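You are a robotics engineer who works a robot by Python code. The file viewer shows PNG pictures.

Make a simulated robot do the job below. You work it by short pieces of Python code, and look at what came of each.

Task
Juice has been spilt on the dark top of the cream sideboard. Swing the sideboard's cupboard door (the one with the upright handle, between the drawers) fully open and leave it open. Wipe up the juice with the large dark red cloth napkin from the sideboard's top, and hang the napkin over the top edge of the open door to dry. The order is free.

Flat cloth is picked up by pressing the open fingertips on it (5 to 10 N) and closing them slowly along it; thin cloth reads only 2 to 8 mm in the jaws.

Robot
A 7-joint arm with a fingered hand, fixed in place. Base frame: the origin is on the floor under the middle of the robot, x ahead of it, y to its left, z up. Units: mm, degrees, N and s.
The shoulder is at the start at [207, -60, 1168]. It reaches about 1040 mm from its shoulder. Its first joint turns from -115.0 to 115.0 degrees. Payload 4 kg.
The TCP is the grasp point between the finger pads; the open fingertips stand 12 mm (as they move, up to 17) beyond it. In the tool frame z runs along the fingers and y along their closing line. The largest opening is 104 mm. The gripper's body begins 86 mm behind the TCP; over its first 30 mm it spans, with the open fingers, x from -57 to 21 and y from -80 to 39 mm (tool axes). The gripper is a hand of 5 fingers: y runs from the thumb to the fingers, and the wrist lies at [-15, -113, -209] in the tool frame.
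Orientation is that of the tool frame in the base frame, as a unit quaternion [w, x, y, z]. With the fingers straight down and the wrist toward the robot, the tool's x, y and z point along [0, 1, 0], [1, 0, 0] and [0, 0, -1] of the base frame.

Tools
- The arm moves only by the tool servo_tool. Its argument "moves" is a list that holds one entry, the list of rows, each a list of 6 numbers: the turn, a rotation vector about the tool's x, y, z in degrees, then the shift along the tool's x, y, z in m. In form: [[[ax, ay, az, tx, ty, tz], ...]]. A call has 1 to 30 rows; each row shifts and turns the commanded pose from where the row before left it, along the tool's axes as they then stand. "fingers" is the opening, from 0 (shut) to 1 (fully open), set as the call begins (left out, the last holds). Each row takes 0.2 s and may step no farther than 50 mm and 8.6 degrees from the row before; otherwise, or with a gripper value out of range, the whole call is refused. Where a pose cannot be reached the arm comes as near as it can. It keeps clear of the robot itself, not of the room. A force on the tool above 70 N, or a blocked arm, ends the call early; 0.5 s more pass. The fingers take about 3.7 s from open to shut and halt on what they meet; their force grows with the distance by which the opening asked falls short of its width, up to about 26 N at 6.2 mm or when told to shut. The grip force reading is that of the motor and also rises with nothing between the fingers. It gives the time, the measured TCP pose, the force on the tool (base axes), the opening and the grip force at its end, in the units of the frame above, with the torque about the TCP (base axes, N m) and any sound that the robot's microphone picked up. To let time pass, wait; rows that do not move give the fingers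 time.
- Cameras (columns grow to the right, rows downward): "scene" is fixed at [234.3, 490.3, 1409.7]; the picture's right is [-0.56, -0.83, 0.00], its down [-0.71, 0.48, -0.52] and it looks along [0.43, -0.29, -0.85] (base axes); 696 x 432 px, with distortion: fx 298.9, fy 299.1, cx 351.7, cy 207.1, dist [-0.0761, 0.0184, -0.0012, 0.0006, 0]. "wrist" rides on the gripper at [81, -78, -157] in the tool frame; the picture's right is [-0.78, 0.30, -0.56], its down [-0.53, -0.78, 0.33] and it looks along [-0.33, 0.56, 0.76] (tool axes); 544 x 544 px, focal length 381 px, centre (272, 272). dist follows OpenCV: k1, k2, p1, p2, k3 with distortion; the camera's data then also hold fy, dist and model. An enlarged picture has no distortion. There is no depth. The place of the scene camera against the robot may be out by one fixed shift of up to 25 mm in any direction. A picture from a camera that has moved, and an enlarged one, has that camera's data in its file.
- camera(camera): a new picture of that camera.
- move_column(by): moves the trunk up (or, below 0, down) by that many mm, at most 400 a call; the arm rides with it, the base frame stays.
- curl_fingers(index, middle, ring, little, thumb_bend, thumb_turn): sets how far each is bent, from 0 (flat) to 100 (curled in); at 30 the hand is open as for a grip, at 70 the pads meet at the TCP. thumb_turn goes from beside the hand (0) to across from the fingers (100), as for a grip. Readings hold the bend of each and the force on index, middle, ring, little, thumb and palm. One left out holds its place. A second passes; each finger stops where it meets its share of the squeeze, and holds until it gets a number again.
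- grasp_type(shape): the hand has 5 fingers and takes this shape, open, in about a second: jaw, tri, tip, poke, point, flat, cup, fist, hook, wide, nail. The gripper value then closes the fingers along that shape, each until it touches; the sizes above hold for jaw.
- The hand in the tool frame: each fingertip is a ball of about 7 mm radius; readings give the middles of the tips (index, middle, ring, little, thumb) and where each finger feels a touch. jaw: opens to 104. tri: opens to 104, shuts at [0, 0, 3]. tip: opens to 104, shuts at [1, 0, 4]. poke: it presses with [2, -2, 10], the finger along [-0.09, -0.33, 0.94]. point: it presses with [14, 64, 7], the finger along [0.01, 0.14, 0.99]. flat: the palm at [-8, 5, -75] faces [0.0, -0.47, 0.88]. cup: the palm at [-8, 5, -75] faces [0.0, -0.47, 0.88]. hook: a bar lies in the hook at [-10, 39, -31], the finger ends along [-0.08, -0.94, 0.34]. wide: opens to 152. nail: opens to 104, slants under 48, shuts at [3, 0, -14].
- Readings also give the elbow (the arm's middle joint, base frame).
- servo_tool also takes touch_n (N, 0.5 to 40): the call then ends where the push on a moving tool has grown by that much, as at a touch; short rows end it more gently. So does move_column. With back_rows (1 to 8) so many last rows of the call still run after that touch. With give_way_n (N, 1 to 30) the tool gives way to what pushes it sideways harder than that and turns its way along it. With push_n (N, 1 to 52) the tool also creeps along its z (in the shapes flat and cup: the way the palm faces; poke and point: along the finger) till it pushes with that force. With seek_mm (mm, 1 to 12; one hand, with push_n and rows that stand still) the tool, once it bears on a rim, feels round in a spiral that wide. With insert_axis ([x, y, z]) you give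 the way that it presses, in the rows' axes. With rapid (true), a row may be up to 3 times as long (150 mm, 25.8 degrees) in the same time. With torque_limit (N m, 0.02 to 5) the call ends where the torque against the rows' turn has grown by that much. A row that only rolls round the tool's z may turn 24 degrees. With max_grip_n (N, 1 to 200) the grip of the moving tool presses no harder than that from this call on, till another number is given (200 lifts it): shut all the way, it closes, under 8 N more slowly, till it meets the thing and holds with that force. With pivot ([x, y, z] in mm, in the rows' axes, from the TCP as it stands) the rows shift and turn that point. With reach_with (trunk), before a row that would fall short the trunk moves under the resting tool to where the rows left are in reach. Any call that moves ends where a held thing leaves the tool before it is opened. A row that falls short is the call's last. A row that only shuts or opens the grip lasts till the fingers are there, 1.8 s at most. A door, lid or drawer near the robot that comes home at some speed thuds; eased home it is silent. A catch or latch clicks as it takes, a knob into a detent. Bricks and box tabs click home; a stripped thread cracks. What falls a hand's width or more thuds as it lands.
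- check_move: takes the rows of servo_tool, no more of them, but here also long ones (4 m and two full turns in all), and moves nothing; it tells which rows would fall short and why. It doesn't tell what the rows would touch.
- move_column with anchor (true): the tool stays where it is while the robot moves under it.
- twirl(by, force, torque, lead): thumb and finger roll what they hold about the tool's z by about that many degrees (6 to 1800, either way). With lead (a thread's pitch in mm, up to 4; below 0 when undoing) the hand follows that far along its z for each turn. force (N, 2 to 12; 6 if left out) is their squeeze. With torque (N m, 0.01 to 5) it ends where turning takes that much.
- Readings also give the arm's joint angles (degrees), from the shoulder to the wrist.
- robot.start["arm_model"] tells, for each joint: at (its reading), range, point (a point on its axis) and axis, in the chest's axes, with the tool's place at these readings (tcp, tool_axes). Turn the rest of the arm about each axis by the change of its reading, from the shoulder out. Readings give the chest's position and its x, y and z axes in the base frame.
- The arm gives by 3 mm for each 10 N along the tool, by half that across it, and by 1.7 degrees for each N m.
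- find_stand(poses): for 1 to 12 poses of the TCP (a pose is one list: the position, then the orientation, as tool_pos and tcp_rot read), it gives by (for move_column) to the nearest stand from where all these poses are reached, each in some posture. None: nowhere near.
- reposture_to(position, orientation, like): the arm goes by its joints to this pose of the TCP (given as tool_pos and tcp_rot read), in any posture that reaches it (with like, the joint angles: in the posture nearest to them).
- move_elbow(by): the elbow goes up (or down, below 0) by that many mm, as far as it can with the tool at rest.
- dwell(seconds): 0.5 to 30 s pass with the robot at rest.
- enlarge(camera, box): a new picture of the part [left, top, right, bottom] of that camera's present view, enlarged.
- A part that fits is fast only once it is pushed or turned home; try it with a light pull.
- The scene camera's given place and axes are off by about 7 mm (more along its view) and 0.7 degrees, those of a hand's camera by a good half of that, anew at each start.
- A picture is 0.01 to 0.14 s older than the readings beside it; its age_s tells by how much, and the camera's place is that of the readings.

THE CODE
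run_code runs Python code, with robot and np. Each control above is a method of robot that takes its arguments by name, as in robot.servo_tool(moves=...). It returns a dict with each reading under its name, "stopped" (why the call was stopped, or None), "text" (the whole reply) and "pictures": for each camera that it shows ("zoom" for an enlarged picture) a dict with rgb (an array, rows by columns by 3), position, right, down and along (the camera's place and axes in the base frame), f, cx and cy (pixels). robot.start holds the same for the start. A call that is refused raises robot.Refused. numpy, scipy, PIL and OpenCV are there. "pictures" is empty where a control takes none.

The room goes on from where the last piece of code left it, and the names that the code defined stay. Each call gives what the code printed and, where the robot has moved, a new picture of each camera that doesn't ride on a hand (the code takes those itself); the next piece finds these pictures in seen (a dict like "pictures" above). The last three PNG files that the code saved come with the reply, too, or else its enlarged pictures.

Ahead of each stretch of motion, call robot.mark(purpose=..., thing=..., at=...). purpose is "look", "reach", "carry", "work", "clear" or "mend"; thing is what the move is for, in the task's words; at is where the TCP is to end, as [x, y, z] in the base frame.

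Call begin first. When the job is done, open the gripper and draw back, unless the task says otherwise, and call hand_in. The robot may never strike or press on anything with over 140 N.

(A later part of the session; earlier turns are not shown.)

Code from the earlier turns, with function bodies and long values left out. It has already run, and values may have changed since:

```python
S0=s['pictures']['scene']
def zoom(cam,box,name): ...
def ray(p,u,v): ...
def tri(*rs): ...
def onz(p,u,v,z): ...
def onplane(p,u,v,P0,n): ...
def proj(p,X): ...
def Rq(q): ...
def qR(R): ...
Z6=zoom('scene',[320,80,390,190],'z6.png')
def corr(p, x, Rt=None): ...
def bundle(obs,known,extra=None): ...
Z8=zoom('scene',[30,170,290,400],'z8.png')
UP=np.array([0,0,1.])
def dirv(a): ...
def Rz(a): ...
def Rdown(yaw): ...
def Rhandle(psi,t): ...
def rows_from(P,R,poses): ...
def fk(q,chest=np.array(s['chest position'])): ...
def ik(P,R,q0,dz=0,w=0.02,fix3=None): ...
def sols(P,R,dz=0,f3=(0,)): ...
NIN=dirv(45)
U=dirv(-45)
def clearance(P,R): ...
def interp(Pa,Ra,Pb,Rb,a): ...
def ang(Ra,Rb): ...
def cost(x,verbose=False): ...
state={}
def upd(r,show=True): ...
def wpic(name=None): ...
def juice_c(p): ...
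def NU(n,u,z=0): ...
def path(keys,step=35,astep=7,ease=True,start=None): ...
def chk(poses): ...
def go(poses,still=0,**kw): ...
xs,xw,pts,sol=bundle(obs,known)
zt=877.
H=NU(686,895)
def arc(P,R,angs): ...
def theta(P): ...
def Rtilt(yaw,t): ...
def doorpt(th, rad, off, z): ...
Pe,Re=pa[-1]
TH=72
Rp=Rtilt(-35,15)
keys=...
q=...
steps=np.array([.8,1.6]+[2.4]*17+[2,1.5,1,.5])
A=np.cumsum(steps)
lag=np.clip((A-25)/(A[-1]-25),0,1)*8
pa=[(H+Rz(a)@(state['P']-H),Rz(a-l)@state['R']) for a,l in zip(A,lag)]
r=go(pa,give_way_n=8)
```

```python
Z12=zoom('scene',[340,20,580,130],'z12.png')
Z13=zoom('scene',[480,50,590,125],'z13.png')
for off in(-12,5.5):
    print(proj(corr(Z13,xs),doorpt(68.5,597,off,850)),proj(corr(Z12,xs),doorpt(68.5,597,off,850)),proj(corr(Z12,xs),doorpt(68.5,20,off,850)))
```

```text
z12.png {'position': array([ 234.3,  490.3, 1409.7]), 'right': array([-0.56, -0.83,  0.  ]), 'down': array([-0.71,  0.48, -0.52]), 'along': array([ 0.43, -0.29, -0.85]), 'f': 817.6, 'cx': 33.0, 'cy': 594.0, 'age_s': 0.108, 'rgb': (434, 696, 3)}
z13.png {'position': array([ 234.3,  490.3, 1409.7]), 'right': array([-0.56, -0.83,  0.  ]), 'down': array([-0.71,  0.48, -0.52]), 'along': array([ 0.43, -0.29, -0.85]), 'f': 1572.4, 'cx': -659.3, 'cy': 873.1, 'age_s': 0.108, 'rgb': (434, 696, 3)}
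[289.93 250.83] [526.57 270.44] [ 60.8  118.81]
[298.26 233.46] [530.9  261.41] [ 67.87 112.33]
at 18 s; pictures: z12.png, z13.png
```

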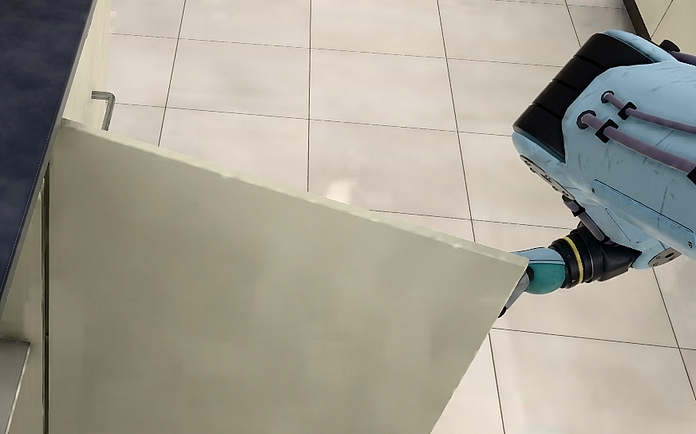

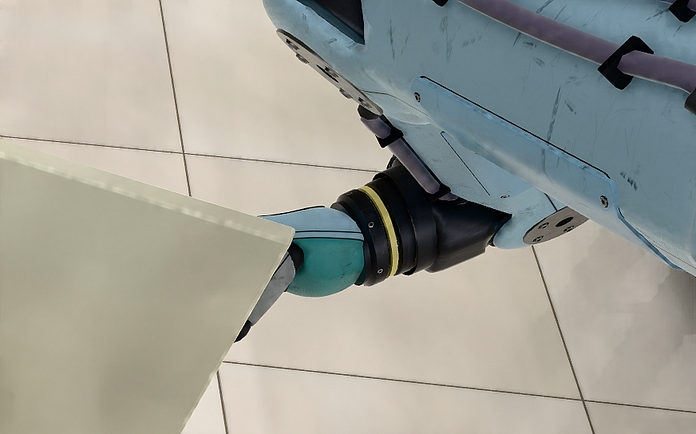

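```python
def handspheres(w):
    h=w/2+8;L=[]
    for x,z in((6,4),(-11,5),(-27,0),(-43,-12)):
        L+=[(x,h,z,8),(x,h*.6+14,z-20,10),(x,h*.45+27,z-40,11),(x,30,-85,15)]
    L+=[(0,-h,3,8.5),(0,-h*.5-28,-40,13),(0,-40,-90,22),(-15,-20,-120,45),(81,-78,-157,35),(-15,-113,-209,50),(-15,-70,-160,45)]
    return np.array(L,float)
def doorclear(P,R,th,w):
    Sp=handspheres(w);X=P+Sp[:,:3]@R.T-H
    L=np.c_[X@dirv(135+th),X@dirv(225+th),X[:,2]]
    out=[]
    for lo,hi in(([0,-13,90],[598,5.5,851]),([556,5,639],[569,52,793])):
        d=np.maximum(np.maximum(lo-L,L-hi),0);out.append((np.linalg.norm(d,axis=1)-Sp[:,3]).min())
    return np.round(out)
TH=68.7;Pe,Re=state['P'],state['R'];Rp=Rtilt(-50,12)
keys=[(doorpt(TH,565,72,755),interp(Pe,Re,Pe,Rp,.08)[1]),(doorpt(TH,550,75,850),interp(Pe,Re,Pe,Rp,.42)[1]),(doorpt(TH,530,5,895),interp(Pe,Re,Pe,Rp,.7)[1]),(doorpt(TH,512,-68,878),interp(Pe,Re,Pe,Rp,.92)[1]),(doorpt(TH,505,-75,825),Rp)]
pp=path(keys,step=30,astep=6.5)
print(len(pp));print([tuple(doorclear(*p,TH,46)) for p in pp].__repr__().replace('np.float64',''))
chk(pp+[(doorpt(a,505,-55,825),Rtilt(-50+(a-TH)*.5,12)) for a in(80,90,100,110,120)])
print([(o,doorclear(doorpt(TH,505,o,825),Rp,TH,46)[0]) for o in(-70,-65,-60,-55)])
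```

```text
17
[((20.0), (13.0)), ((43.0), (18.0)), ((48.0), (17.0)), ((47.0), (12.0)), ((46.0), (11.0)), ((45.0), (25.0)), ((42.0), (41.0)), ((38.0), (55.0)), ((28.0), (70.0)), ((25.0), (81.0)), ((31.0), (89.0)), ((34.0), (92.0)), ((28.0), (92.0)), ((26.0), (92.0)), ((24.0), (88.0)), ((16.0), (69.0)), ((15.0), (59.0))]
check: every row is in reach
[(-70, np.float64(10.0)), (-65, np.float64(5.0)), (-60, np.float64(0.0)), (-55, np.float64(-5.0))]
at 18 s; pictures: scene
```

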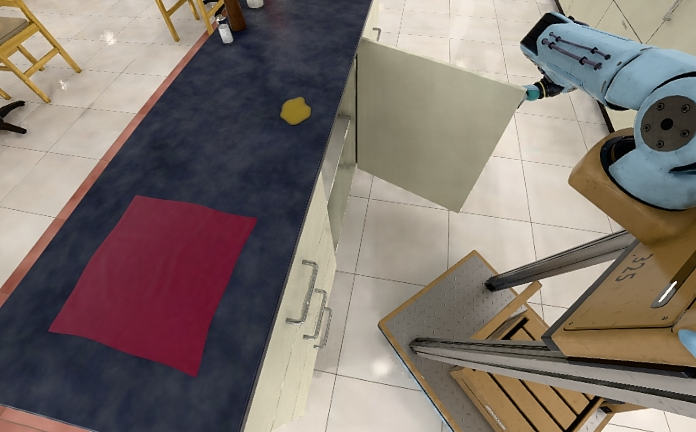

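```python
robot.mark(purpose='clear',thing='cupboard door handle',at=[float(a) for a in state['P']])
r=go([],still=1,fingers=0.48)
if r['gripper_width']<40: r=go([],still=2)
print(r['fingertips'])
Pe,Re=state['P'],state['R']
keys=[(doorpt(TH,565,78,755),interp(Pe,Re,Pe,Rp,.08)[1]),(doorpt(TH,552,80,850),interp(Pe,Re,Pe,Rp,.42)[1]),(doorpt(TH,530,5,897),interp(Pe,Re,Pe,Rp,.7)[1]),(doorpt(TH,512,-72,880),interp(Pe,Re,Pe,Rp,.92)[1]),(doorpt(TH,505,-80,825),Rp)]
pp=path(keys,step=30,astep=6.5)
if r['gripper_width']>40 and chk(pp):
    robot.mark(purpose='reach',thing='inner face of the cupboard door',at=[float(a) for a in pp[-1][0]])
    r=go(pp)
W5=wpic('w5.png')
```

```text
t 19.3 stop None P [612.5, -399.7, 710.8] F [-0.7, -0.1, -0.5] T [0.01, 0.01, 0.01] w 49.4 ff 0.1 [0.1, 0.0, 0.0, 0.0, 0.0, 0.0] q [30.4, 104.2, -56.5, 62.4, -70.9, -113.2, 86.1] elbow [538.8, -295.6, 1043.0] chest [209.0, -1.7, 1166.7]
[[4.9, 31.6, 3.7], [-10.4, 33.2, 3.6], [-27.9, 32.3, 0.3], [-42.8, 33.9, -11.8], [0.4, -33.4, 3.3]]
check: every row is in reach
t 23.4 stop None P [624.3, -276.1, 826.5] F [0.0, 0.3, 0.8] T [-0.02, 0.01, -0.02] w 49.4 ff 0.1 [0.0, 0.0, 0.0, 0.0, 0.0, 0.0] q [-30.0, 76.5, -50.5, 138.9, -3.1, -47.6, 75.3] elbow [586.5, 122.9, 1238.5] chest [209.0, 0.7, 1165.5]
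at 23 s; pictures: scene, w5.png
```

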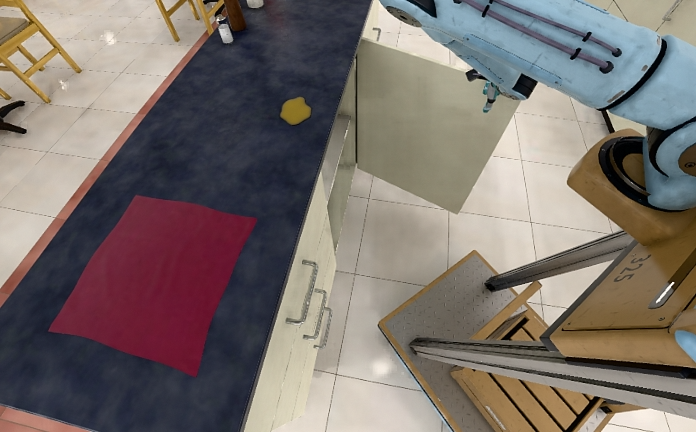

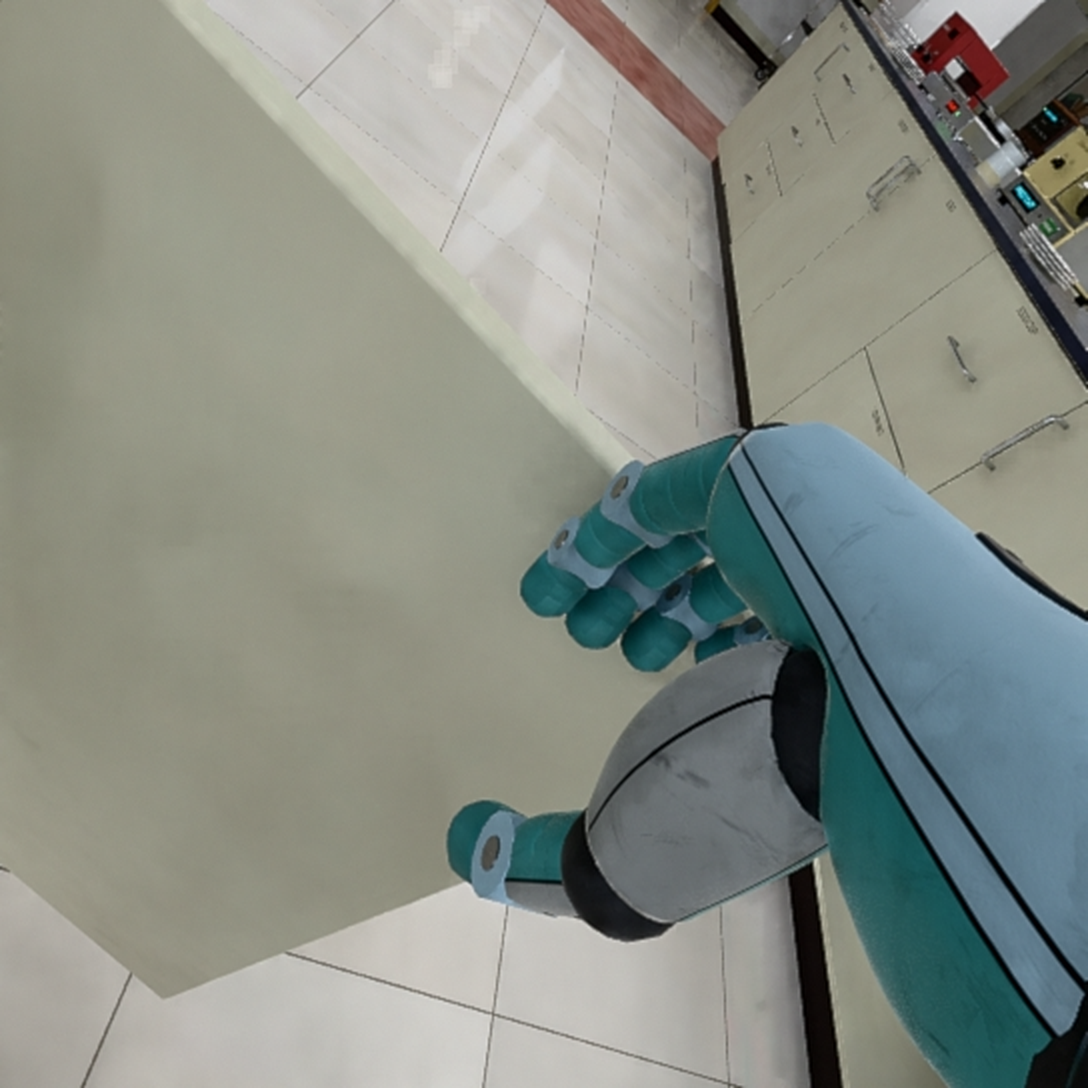

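```python
def pushpose(a,off=-57): return (doorpt(a,505,off,825),Rtilt(-50+(a-TH)*.5,12))
robot.mark(purpose='work',thing='cupboard door',at=[float(a) for a in pushpose(100)[0]])
pp=[pushpose(TH,-72),pushpose(TH,-64)]+[pushpose(a) for a in TH+np.cumsum([0,1,1.5,2,2,2,2,2,1.8,1.4,1,.7])]
r=go(pp)
print(theta(state['P']))
a0=TH+17.4
if r['stopped'] is None and np.linalg.norm(r['force'])<8:
    r=go([pushpose(a) for a in a0+np.arange(1,26)*1.0],touch_n=7)
    print(r['text']);print(theta(state['P']))
W6=wpic('w6.png')
```

```text
t 26.8 stop None P [698.7, -437.3, 826.0] F [0.4, 0.0, 0.2] T [0.0, 0.02, 0.0] w 49.4 ff 0.2 [0.0, 0.0, 0.1, 0.0, 0.0, 0.0] q [-6.8, 79.3, -55.9, 116.4, -21.9, -51.4, 73.2] elbow [627.3, -47.0, 1226.6] chest [207.1, -1.7, 1170.3]
(np.float64(79.62807235326966), np.float64(509.487414146668))
t 32.5 stop stopped in row 15: the force on the tool changed by as much as was asked; the commanded pose now lies on the row's line, as far along as the tool got P [776.4, -525.9, 822.9] F [-4.1, 5.5, 0.3] T [-0.18, -0.08, 0.05] w 48.7 ff 0.1 [0.1, 6.9, 0.0, 0.1, 0.0, 0.0] q [5.2, 81.0, -56.0, 94.6, -34.2, -47.1, 77.8] elbow [628.4, -134.0, 1211.0] chest [208.9, -1.0, 1168.1]
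t: 32.5
tool_pos: [776.4, -525.9, 822.9]
tcp_rot: [0.095, 0.881, 0.461, 0.049]
force: [-4.1, 5.5, 0.3]
wrist_torque: [-0.18, -0.08, 0.05]
gripper_width: 48.7
finger_force: 0.1
shape: jaw
bend: [51.0, 53.0, 51.0, 51.0, 51.0, 100.0]
finger forces: [0.1, 6.9, 0.0, 0.1, 0.0, 0.0]
fingertips: [[4.9, 31.6, 3.7], [-11.1, 29.0, 3.7], [-28.8, 33.1, 0.3], [-42.8, 33.9, -11.8], [0.4, -33.4, 3.3]]
touch: [-, [-10.0, 52.3, -10.8], -, -, -]
joint angles: [5.2, 81.0, -56.0, 94.6, -34.2, -47.1, 77.8]
elbow: [628.4, -134.0, 1211.0]
joints allow a turn about the tool's z of: [170.0, -140.0]
trunk travel left (down, up): [-703.0, 207.0]
chest position: [208.9, -1.0, 1168.1]
chest axes: [[1.0, 0.0, -0.0009], [0.0, 1.0, 0.0005], [0.0009, -0.0005, 1.0]]
stopped in row 15: the force on the tool changed by as much as was asked; the commanded pose now lies on the row's line, as far along as the tool got
(np.float64(92.90976285524985), np.float64(509.52667286598364))
at 32 s; pictures: scene, w6.png
```

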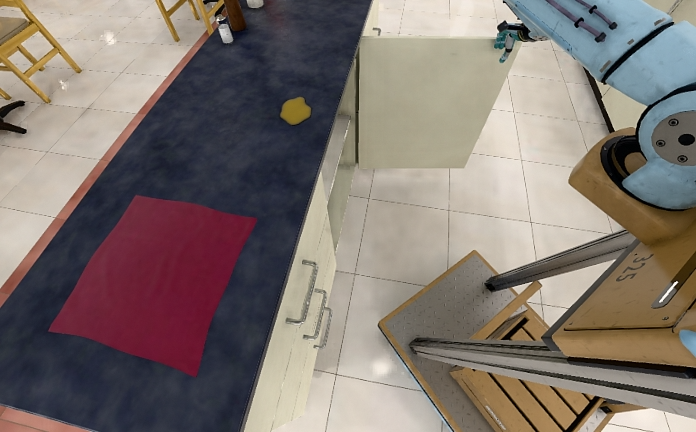

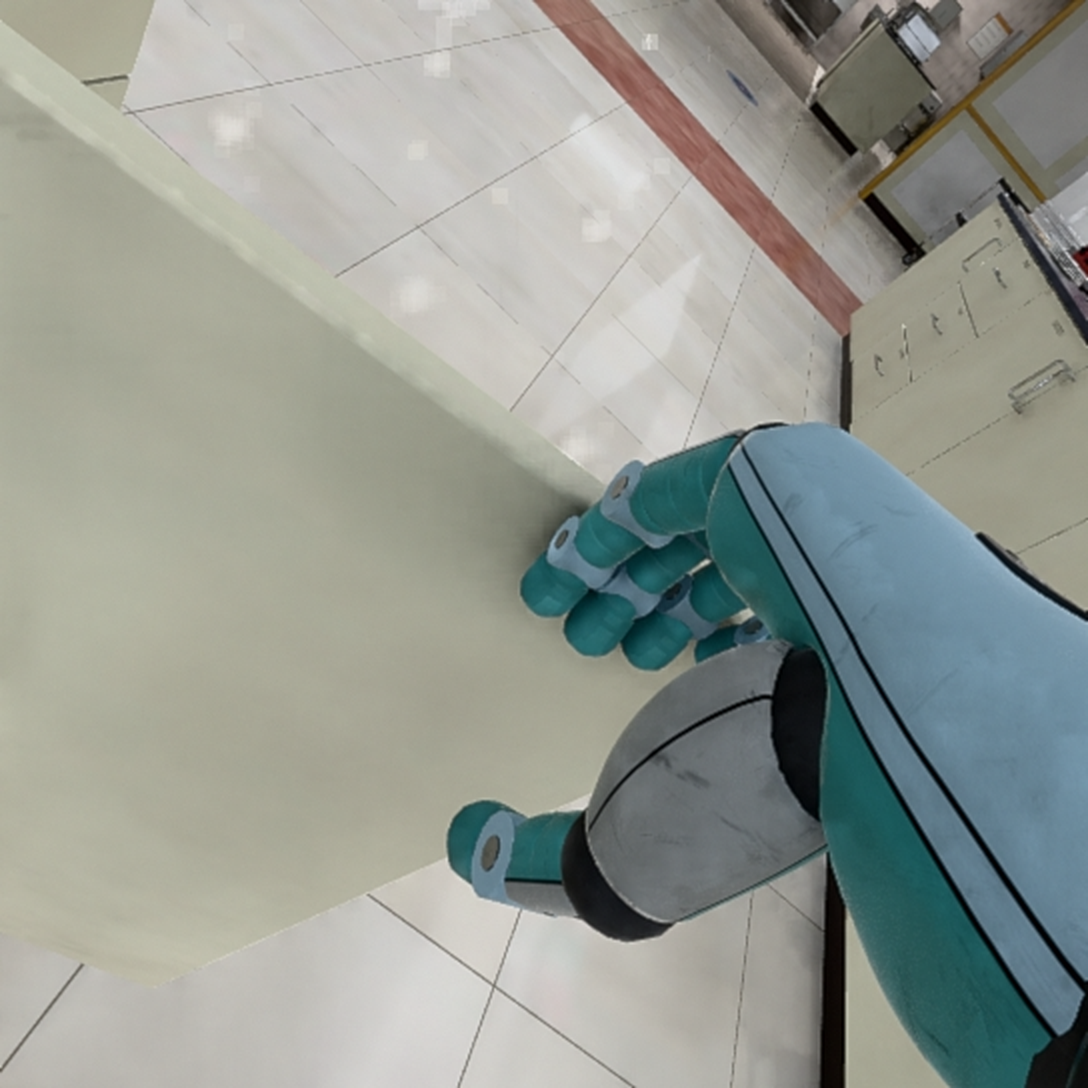

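```python
C=state['P']+state['R']@np.array([-10,52.3,-10.8]);th,rad=theta(C);print('contact',C,th+np.degrees(12.5/rad))
Z14=zoom('scene',[340,0,560,180],'z14.png')
S=corr(S0,xs);Zn=corr(Z8,xs)
nap=np.array([onz(Zn,u,v,zt+2) for u,v in[(299,47),(523,87),(408,378),(120,301),(455,235),(478,185),(435,278)]])
print(np.c_[nap@NIN,nap@U])
Zj=corr(Z6,xs)
jo=np.array([onz(Zj,u,v,zt) for u,v in[(52,140),(100,179),(150,160),(176,125),(140,68),(70,88)]]);print(np.c_[jo@NIN,jo@U])
Pn=NU(825,-52,930);Rn=Rdown(45)
keys=[(doorpt(100,495,-125,860),Rtilt(-32,10)),(np.array([740,-120,975.]),Rtilt(-10,5)),(np.array([680,330,995.]),Rtilt(25,2)),(NU(823,-25,965),Rtilt(43,0)),(Pn,Rn)]
pp=path(keys,step=44,astep=7);print(len(pp),max(np.linalg.norm(r_[3:]) for r_ in rows_from(state['P'],state['R'],pp)))
chk(pp[:30])
q=state['q']
for P,R in pp[::2]+pp[-1:]:
    q,e=ik(P,R,q,0,0.02);o=fk(q)[2];print(P.round(0),q.round(0),round(e,1),o[3].round(0),round(clearance(P,R)))
```

```text
contact [ 810.81 -561.92  844.58] 99.82845404223194
z14.png {'position': array([ 234.3,  490.3, 1409.7]), 'right': array([-0.56, -0.83,  0.  ]), 'down': array([-0.71,  0.48, -0.52]), 'along': array([ 0.43, -0.29, -0.85]), 'f': 674.9, 'cx': 112.1, 'cy': 495.3, 'age_s': 0.05, 'rgb': (434, 696, 3)}
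[[1065.18  104.58]
 [ 765.13   98.98]
 [ 763.01 -204.62]
 [1068.03 -196.04]
 [ 773.52  -78.89]
 [ 770.95  -24.88]
 [ 775.76 -121.31]]
[[815.35 408.67]
 [772.53 378.17]
 [744.69 401.08]
 [736.19 437.15]
 [776.37 490.3 ]
 [819.13 461.53]]
30 0.04728117689664033
check: every row is in reach
[ 759. -514.  835.] [  4.  79. -57.  99. -35. -49.  77.] 0.0 [ 625. -124. 1224.] 425
[ 732. -456.  874.] [ -2.  73. -59. 110. -39. -54.  74.] 0.0 [ 620.  -81. 1270.] 423
[ 734. -381.  908.] [-10.  67. -61. 118. -42. -55.  72.] 0.0 [ 606.  -22. 1312.] 374
[ 736. -297.  938.] [-21.  61. -62. 125. -45. -53.  71.] 0.0 [ 576.   43. 1354.] 311
[ 739. -208.  962.] [-32.  56. -64. 129. -47. -48.  72.] 0.0 [ 531.  102. 1390.] 250
[ 740. -121.  975.] [-43.  52. -64. 131. -48. -43.  74.] 0.0 [ 482.  148. 1417.] 194
[737. -37. 981.] [-53.  49. -63. 132. -48. -39.  74.] 0.0 [ 436.  182. 1432.] 146
[729.  49. 987.] [-62.  46. -61. 131. -49. -33.  76.] 0.0 [ 390.  205. 1446.] 114
[717. 136. 991.] [-69.  44. -58. 129. -50. -28.  78.] 0.0 [ 351.  217. 1456.] 107
[702. 221. 994.] [-74.  42. -53. 124. -53. -22.  81.] 0.0 [ 324.  222. 1463.] 109
[685. 305. 995.] [-75.  41. -46. 118. -58. -16.  85.] 0.0 [ 314.  222. 1468.] 107
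[664. 389. 994.] [-71.  40. -32. 111. -64.  -6.  89.] 0.0 [ 325.  213. 1471.] 104
[630. 477. 988.] [-64.  41. -13. 102. -61.   6.  82.] 0.0 [ 351.  211. 1462.] 99
[591. 556. 977.] [-62.  45.  -3.  92. -57.  13.  75.] 0.0 [ 363.  231. 1436.] 89
[555. 611. 951.] [-64.  51.   1.  85. -57.  15.  72.] 0.0 [ 363.  258. 1403.] 63
[547. 620. 930.] [-66.  53.  -1.  84. -58.  14.  74.] 0.0 [ 357.  271. 1388.] 42
at 32 s; pictures: scene, z14.png
```

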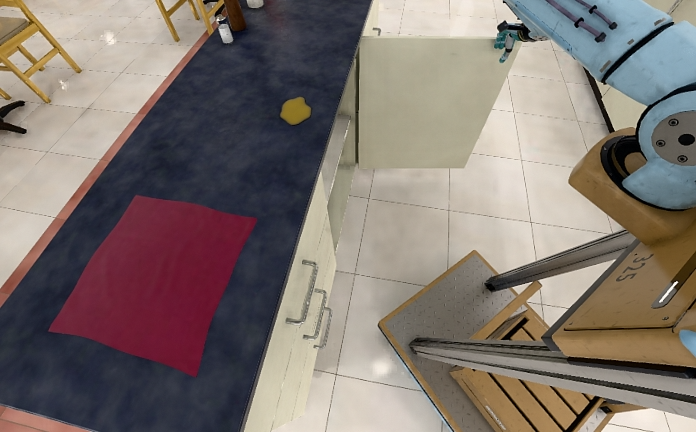

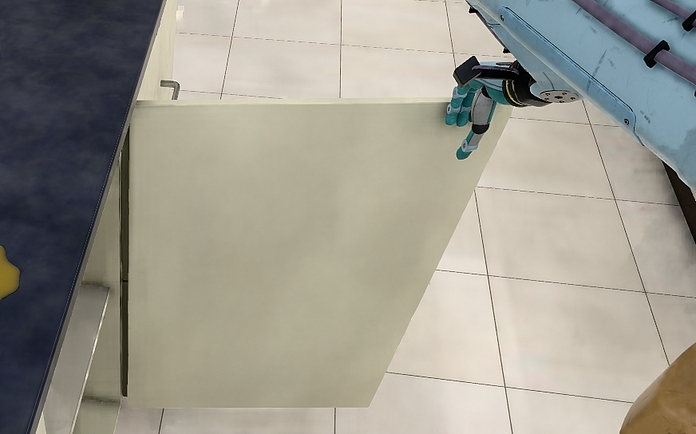

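```python
Pn=NU(831,-52,925)
keys=[(doorpt(100,495,-125,860),Rtilt(-32,10)),(np.array([740,-120,975.]),Rtilt(-10,5)),(np.array([680,330,990.]),Rtilt(25,2)),(NU(826,-22,960),Rtilt(43,0)),(Pn,Rn)]
pp=path(keys,step=44.5,astep=7);print(len(pp),max(np.linalg.norm(r_[3:]) for r_ in rows_from(state['P'],state['R'],pp)))
robot.mark(purpose='reach',thing='dark red cloth napkin',at=[float(a) for a in NU(831,-52,890)])
r=go(pp,fingers=0.6)
print(r['fingertips'],state['P']@NIN,state['P']@U,state['R'])
W7=wpic('w7.png')
Z15=zoom('scene',[340,0,560,180],'z15.png')
```

```text
30 0.04656315515058868
t 39.8 stop None P [539.8, 621.5, 934.2] F [0.2, -1.2, 0.6] T [0.03, 0.04, 0.0] w 63.4 ff 0.1 [0.0, 0.0, 0.0, 0.0, 0.0, 0.0] q [-63.8, 52.6, 3.3, 85.0, -66.0, 15.5, 80.2] elbow [362.7, 265.4, 1393.8] chest [207.7, 0.9, 1168.4]
[[6.2, 38.0, 4.4], [-10.9, 39.2, 4.9], [-27.7, 39.0, 0.2], [-43.6, 41.2, -11.7], [0.3, -39.5, 3.6]] 821.1631049919375 -57.770624022940915 [[-0.71  0.7  -0.  ]
 [ 0.7   0.71  0.01]
 [ 0.01  0.   -1.  ]]
z15.png {'position': array([ 234.3,  490.3, 1409.7]), 'right': array([-0.56, -0.83,  0.  ]), 'down': array([-0.71,  0.48, -0.52]), 'along': array([ 0.43, -0.29, -0.85]), 'f': 674.9, 'cx': 112.1, 'cy': 495.3, 'age_s': 0.069, 'rgb': (434, 696, 3)}
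at 40 s; pictures: scene, w7.png, z15.png
```

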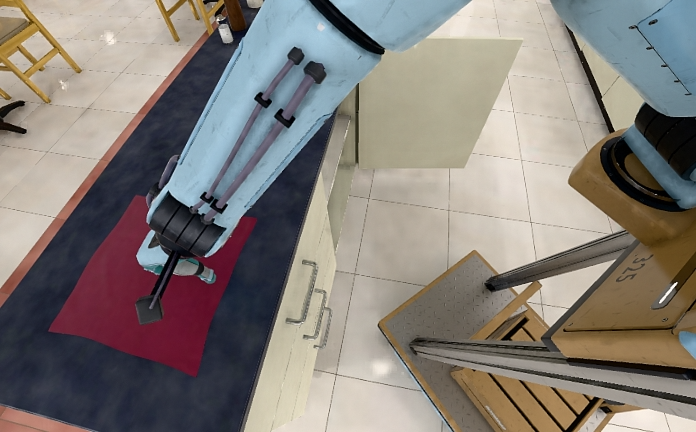

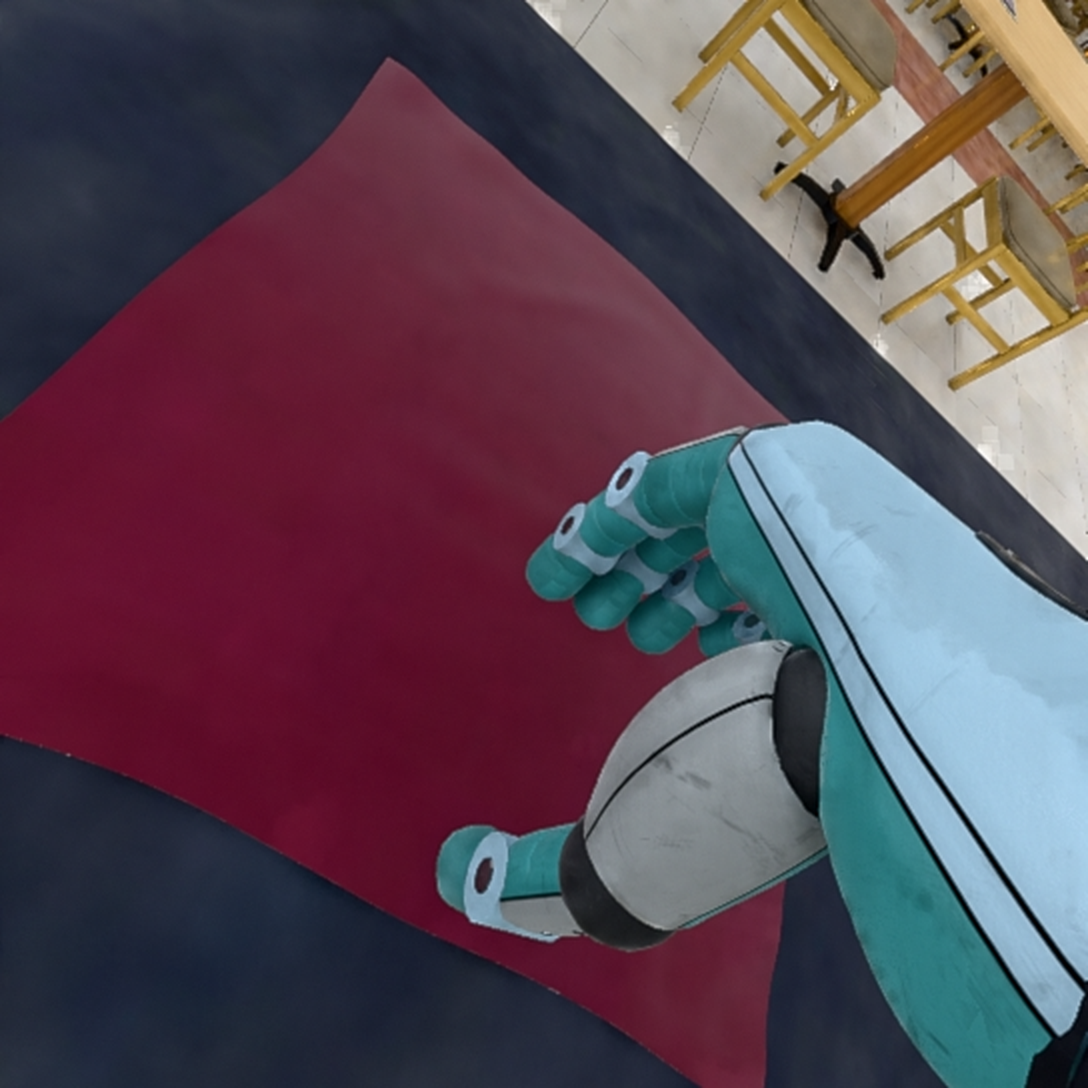

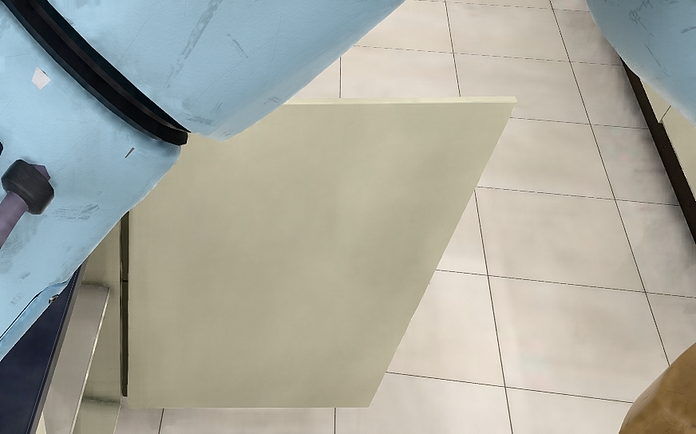

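```python
Wd=corr(W7,xw,W7['Rt'])
e=np.array([onz(Wd,u/2,v/2,zt+2) for u,v in[(70,755),(300,865),(435,936),(555,990),(700,1085),(390,58)]]);print(np.c_[e@NIN,e@U])
nedge=float(np.interp(-52,(e@U)[:5],(e@NIN)[:5]));print(nedge)
npin=np.clip(nedge,768,780)+60
robot.mark(purpose='reach',thing='dark red cloth napkin',at=[float(a) for a in NU(npin,-52,890)])
r=go([(NU(npin-4,-54,921),Rn),(NU(npin,-52,907),Rn)]+[(NU(npin,-52,z),Rn) for z in(902,898,895,892,889,886,883,880)],touch_n=4)
print(r['text'])
```

```text
[[ 775.39 -140.33]
 [ 774.81  -78.12]
 [ 772.94  -34.04]
 [ 773.25    9.56]
 [ 765.96   72.82]
 [1074.47 -198.48]]
773.702105204567
t 42.8 stop stopped in row 8: the force on the tool changed by as much as was asked; the commanded pose now lies on the row's line, as far along as the tool got P [554.6, 628.1, 892.3] F [0.3, 0.1, 2.2] T [0.03, -0.03, 0.01] w 62.3 ff 0.1 [0.1, 0.0, 0.0, 0.0, 0.0, 0.0] q [-65.3, 57.9, -0.1, 81.3, -66.7, 13.2, 82.5] elbow [366.1, 282.4, 1359.7] chest [207.6, 0.8, 1168.3]
t: 42.8
tool_pos: [554.6, 628.1, 892.3]
tcp_rot: [0.002, 0.383, 0.924, 0.001]
force: [0.3, 0.1, 2.2]
wrist_torque: [0.03, -0.03, 0.01]
gripper_width: 62.3
finger_force: 0.1
shape: jaw
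bend: [46.0, 46.0, 46.0, 46.0, 46.0, 99.0]
finger forces: [0.1, 0.0, 0.0, 0.0, 0.0, 0.0]
fingertips: [[6.2, 38.0, 4.4], [-10.9, 37.5, 4.1], [-27.7, 39.0, 0.2], [-43.6, 41.2, -11.7], [-0.3, -39.0, 3.5]]
joint angles: [-65.3, 57.9, -0.1, 81.3, -66.7, 13.2, 82.5]
elbow: [366.1, 282.4, 1359.7]
joints allow a turn about the tool's z of: [90.0, -110.0]
trunk travel left (down, up): [-704.0, 206.0]
chest position: [207.6, 0.8, 1168.3]
chest axes: [[1.0, 0.0, -0.0007], [0.0, 1.0, -0.0009], [0.0007, 0.0009, 1.0]]
stopped in row 8: the force on the tool changed by as much as was asked; the commanded pose now lies on the row's line, as far along as the tool got
at 43 s; pictures: scene
```

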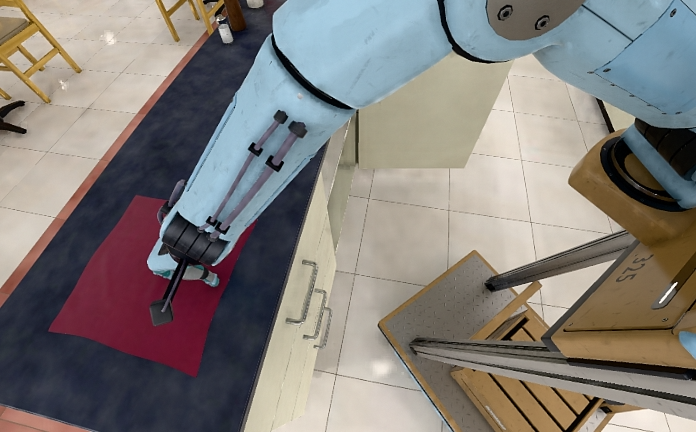

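```python
robot.mark(purpose='reach',thing='dark red cloth napkin',at=[float(a) for a in NU(npin,-52,890)])
r=go([],still=4,push_n=8)
print(r['text'])
F=np.array(r['force']);T=np.array(r['wrist_torque']);print('cop tool',state['R'].T@np.cross(F,T)/(F@F)*1000)
W8=wpic('w8.png')
```

```text
t 43.7 stop None P [554.6, 627.9, 892.0] F [1.1, 0.5, 7.8] T [-0.03, -0.01, 0.0] w 62.6 ff 0.0 [0.0, 0.0, 0.0, 0.0, 0.1, 0.0] q [-65.5, 57.9, -0.5, 81.4, -66.8, 13.0, 82.8] elbow [367.8, 285.9, 1359.3] chest [207.5, 0.6, 1168.5]
t: 43.7
tool_pos: [554.6, 627.9, 892.0]
tcp_rot: [0.002, 0.384, 0.924, 0.003]
force: [1.1, 0.5, 7.8]
mean force: [0.26, -0.35, 5.32]
wrist_torque: [-0.03, -0.01, 0.0]
gripper_width: 62.6
finger_force: 0.0
shape: jaw
bend: [46.0, 46.0, 46.0, 46.0, 46.0, 99.0]
finger forces: [0.0, 0.0, 0.0, 0.0, 0.1, 0.0]
fingertips: [[6.2, 38.0, 4.4], [-10.9, 37.5, 4.1], [-27.7, 39.0, 0.2], [-43.6, 41.2, -11.7], [-0.3, -39.0, 3.5]]
joint angles: [-65.5, 57.9, -0.5, 81.4, -66.8, 13.0, 82.8]
elbow: [367.8, 285.9, 1359.3]
joints allow a turn about the tool's z of: [90.0, -110.0]
trunk travel left (down, up): [-704.0, 206.0]
chest position: [207.5, 0.6, 1168.5]
chest axes: [[1.0, 0.0, -0.0006], [0.0, 1.0, -0.0007], [0.0006, 0.0007, 1.0]]
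cop tool [-3.55 -1.76 -0.07]
at 44 s; pictures: scene, w8.png
```

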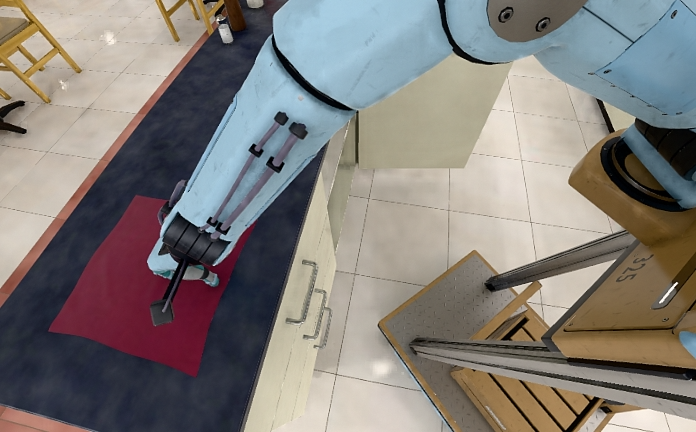

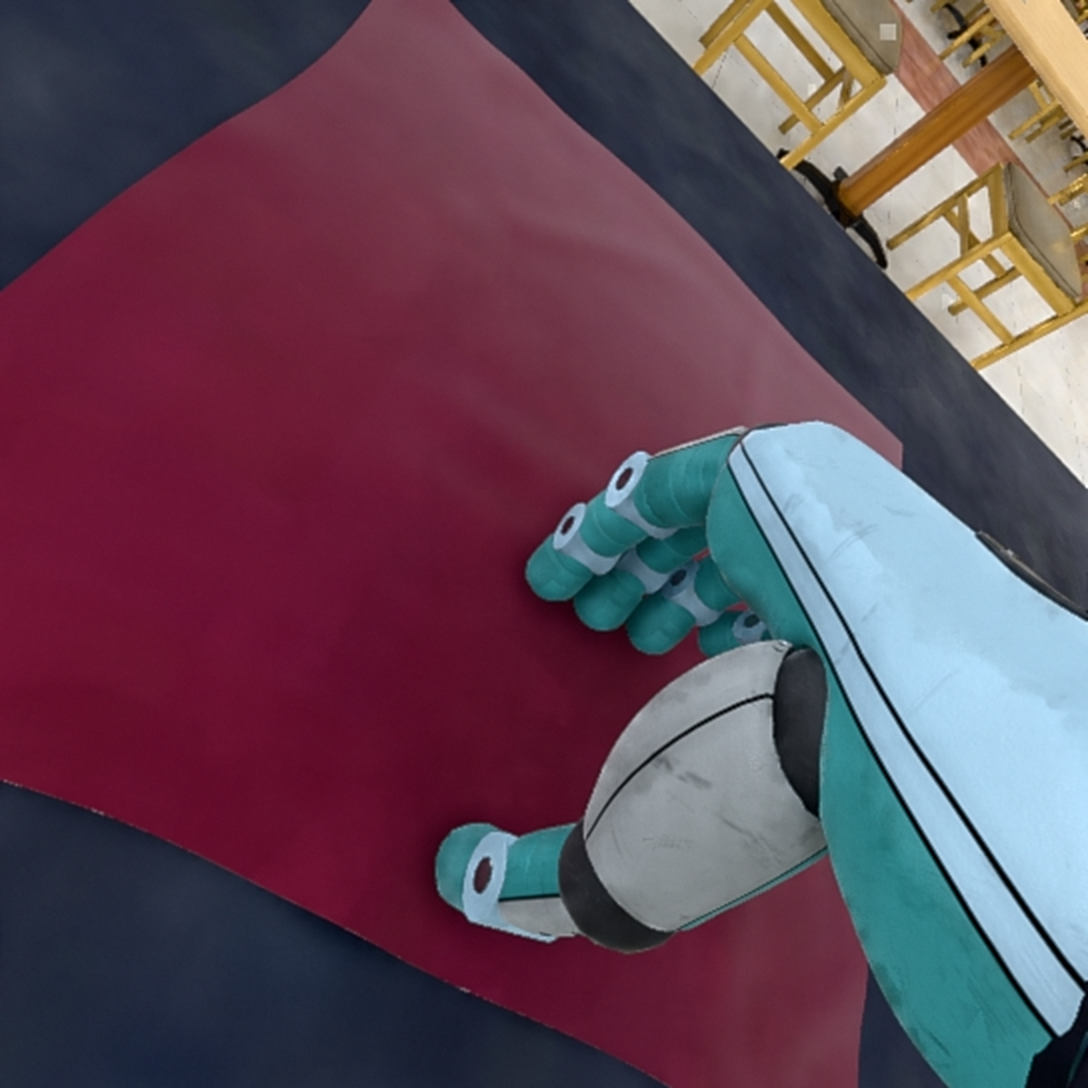

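```python
r=go([],still=6,push_n=8,fingers=0.0)
print(r['text'])
W8=wpic('w8.png')
```

```text
t 48.2 stop None P [554.3, 627.0, 892.1] F [0.0, -1.2, 7.7] T [-0.08, 0.03, -0.01] w 0.1 ff 27.0 [0.1, 0.4, 0.0, 0.0, 0.5, 0.0] q [-65.2, 57.9, -0.1, 81.3, -66.4, 13.2, 82.1] elbow [366.1, 284.7, 1357.7] chest [207.5, 0.6, 1168.4]
t: 48.2
tool_pos: [554.3, 627.0, 892.1]
tcp_rot: [0.002, 0.384, 0.924, 0.002]
force: [0.0, -1.2, 7.7]
mean force: [-0.13, -1.01, 7.06]
wrist_torque: [-0.08, 0.03, -0.01]
gripper_width: 0.1
finger_force: 27.0
shape: jaw
bend: [70.0, 71.0, 72.0, 72.0, 70.0, 100.0]
finger forces: [0.1, 0.4, 0.0, 0.0, 0.5, 0.0]
fingertips: [[6.5, 0.4, 4.6], [-7.6, 0.8, 4.5], [-28.1, 0.6, 1.2], [-43.0, 2.3, -11.9], [-0.1, -7.7, 3.3]]
touch: [-, [-12.8, -0.6, 12.0], -, -, [2.5, -12.1, 11.6]]
joint angles: [-65.2, 57.9, -0.1, 81.3, -66.4, 13.2, 82.1]
elbow: [366.1, 284.7, 1357.7]
joints allow a turn about the tool's z of: [90.0, -110.0]
trunk travel left (down, up): [-704.0, 206.0]
chest position: [207.5, 0.6, 1168.4]
chest axes: [[1.0, 0.0, -0.0006], [0.0, 1.0, -0.0007], [0.0006, 0.0007, 1.0]]
at 48 s; pictures: scene, w8.png
```

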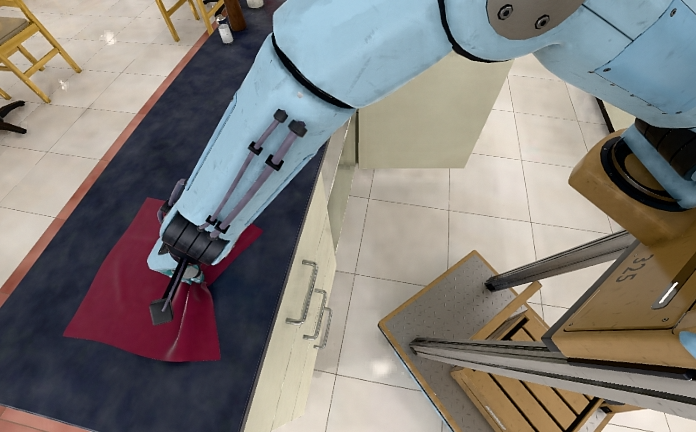

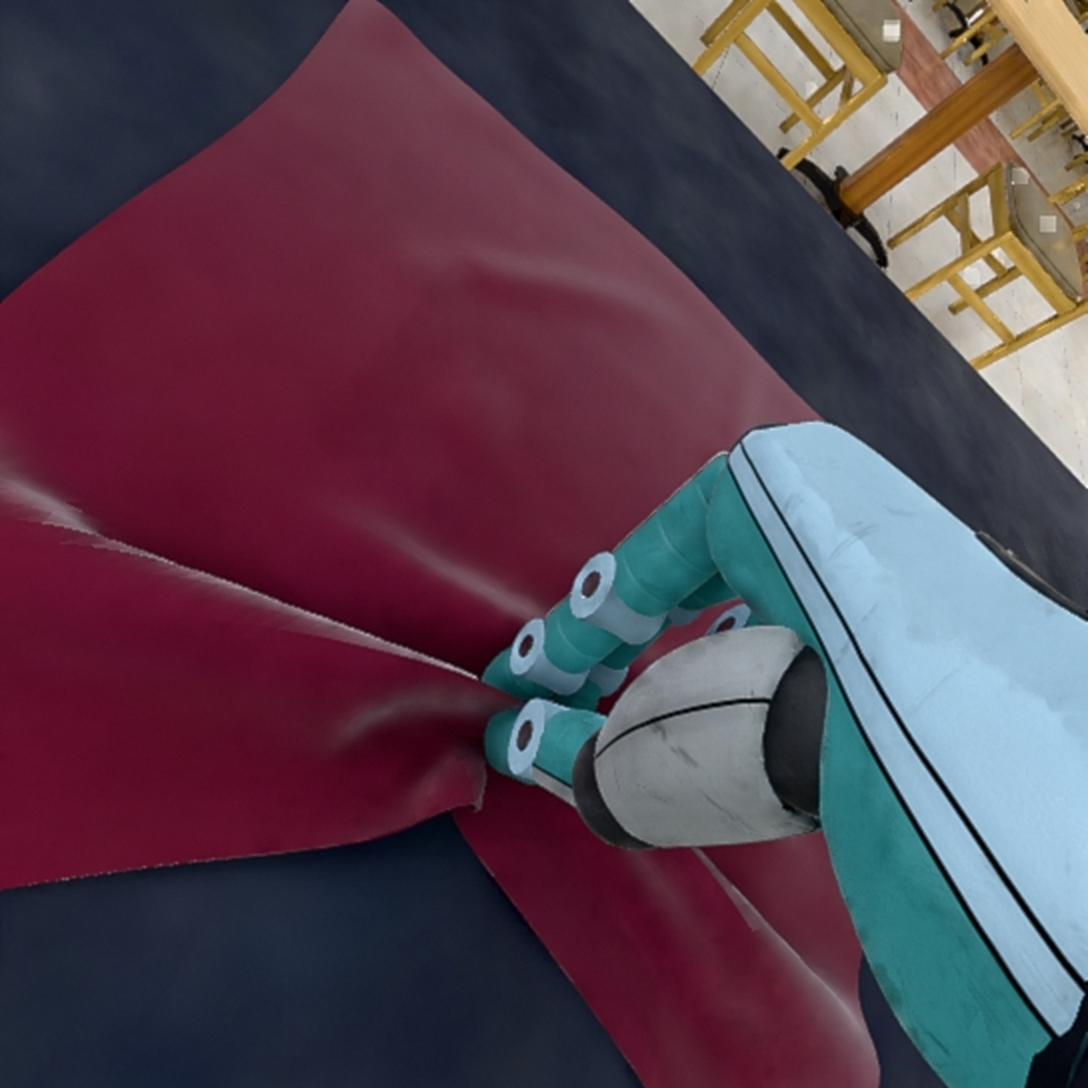

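```python
Rw=Rdown(52)
pp=path([(NU(830,-42,930),Rn),(NU(815,40,990),Rdown(48)),(NU(800,190,995),Rw)],step=26)
chk(pp+[(NU(790,340,895),Rw),(NU(790,620,895),Rw)])
robot.mark(purpose='carry',thing='dark red cloth napkin',at=[float(a) for a in NU(785,345,893)])
r=go(pp)
W9=wpic('w9.png')
```

```text
check: every row is in reach
t 52.0 stop None P [700.1, 431.6, 990.5] F [-0.6, -0.7, 0.8] T [0.0, 0.01, 0.01] w 0.1 ff 26.4 [0.0, 0.0, 0.1, 0.0, 0.1, 0.0] q [-25.4, 43.9, 23.7, 97.9, -61.2, 8.6, 44.1] elbow [488.5, 91.8, 1447.5] chest [208.8, 0.9, 1166.6]
at 53 s; pictures: scene, w9.png
```

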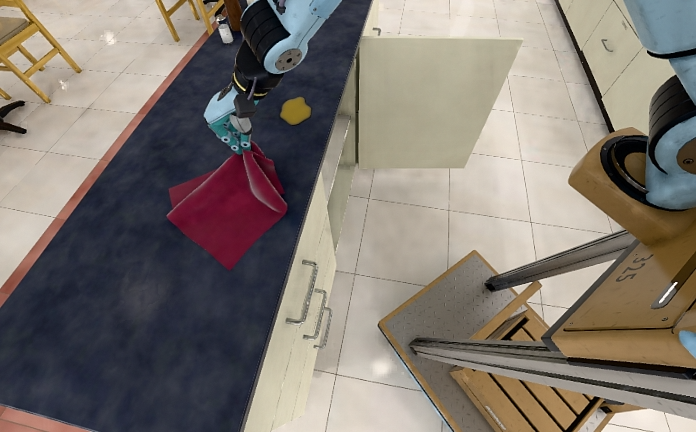

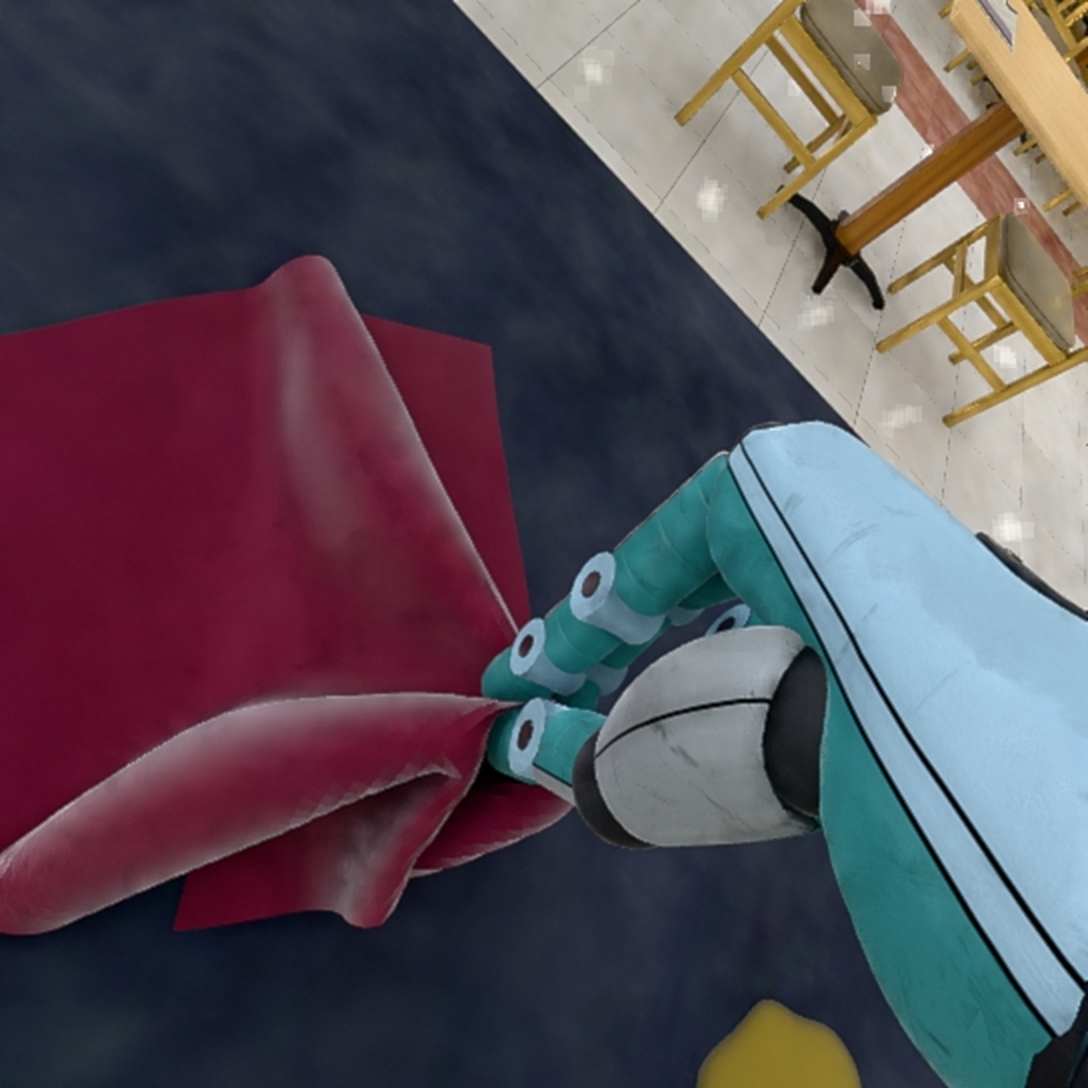

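```python
pp=path([(NU(785,400,982),Rw),(NU(780,455,955),Rw),(NU(780,440,915),Rw)],step=24)
chk(pp)
robot.mark(purpose='carry',thing='dark red cloth napkin onto the juice',at=[float(a) for a in NU(780,432,894)])
r=go(pp)
Z16=zoom('scene',[210,50,350,190],'z16.png')
r=go([(NU(780,440-min(8,i*2.5),915-3.5*i),Rw) for i in range(1,9)],touch_n=4)
W9=wpic('w9.png')
```

```text
check: every row is in reach
t 57.7 stop None P [864.1, 244.3, 914.7] F [0.2, -0.2, 0.0] T [0.02, -0.01, 0.0] w 0.1 ff 26.2 [0.0, 0.0, 0.0, 0.0, 0.1, 0.0] q [8.9, 63.2, 45.5, 87.9, -60.2, 15.6, 8.8] elbow [596.6, -93.4, 1335.4] chest [208.9, 0.4, 1167.1]
z16.png {'position': array([ 234.3,  490.3, 1409.7]), 'right': array([-0.56, -0.83,  0.  ]), 'down': array([-0.71,  0.48, -0.52]), 'along': array([ 0.43, -0.29, -0.85]), 'f': 892.5, 'cx': 569.9, 'cy': 485.2, 'age_s': 0.067, 'rgb': (434, 696, 3)}
t 61.2 stop stopped in row 8: the force on the tool changed by as much as was asked; the commanded pose now lies on the row's line, as far along as the tool got P [856.3, 244.9, 894.0] F [0.0, -0.1, 2.2] T [-0.04, 0.01, -0.01] w 0.1 ff 26.0 [0.0, 0.0, 0.0, 0.0, 0.0, 0.0] q [6.9, 63.2, 41.6, 88.8, -61.1, 12.0, 11.1] elbow [601.7, -81.0, 1334.1] chest [208.8, 0.4, 1167.1]
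at 62 s; pictures: scene, z16.png, w9.png
```

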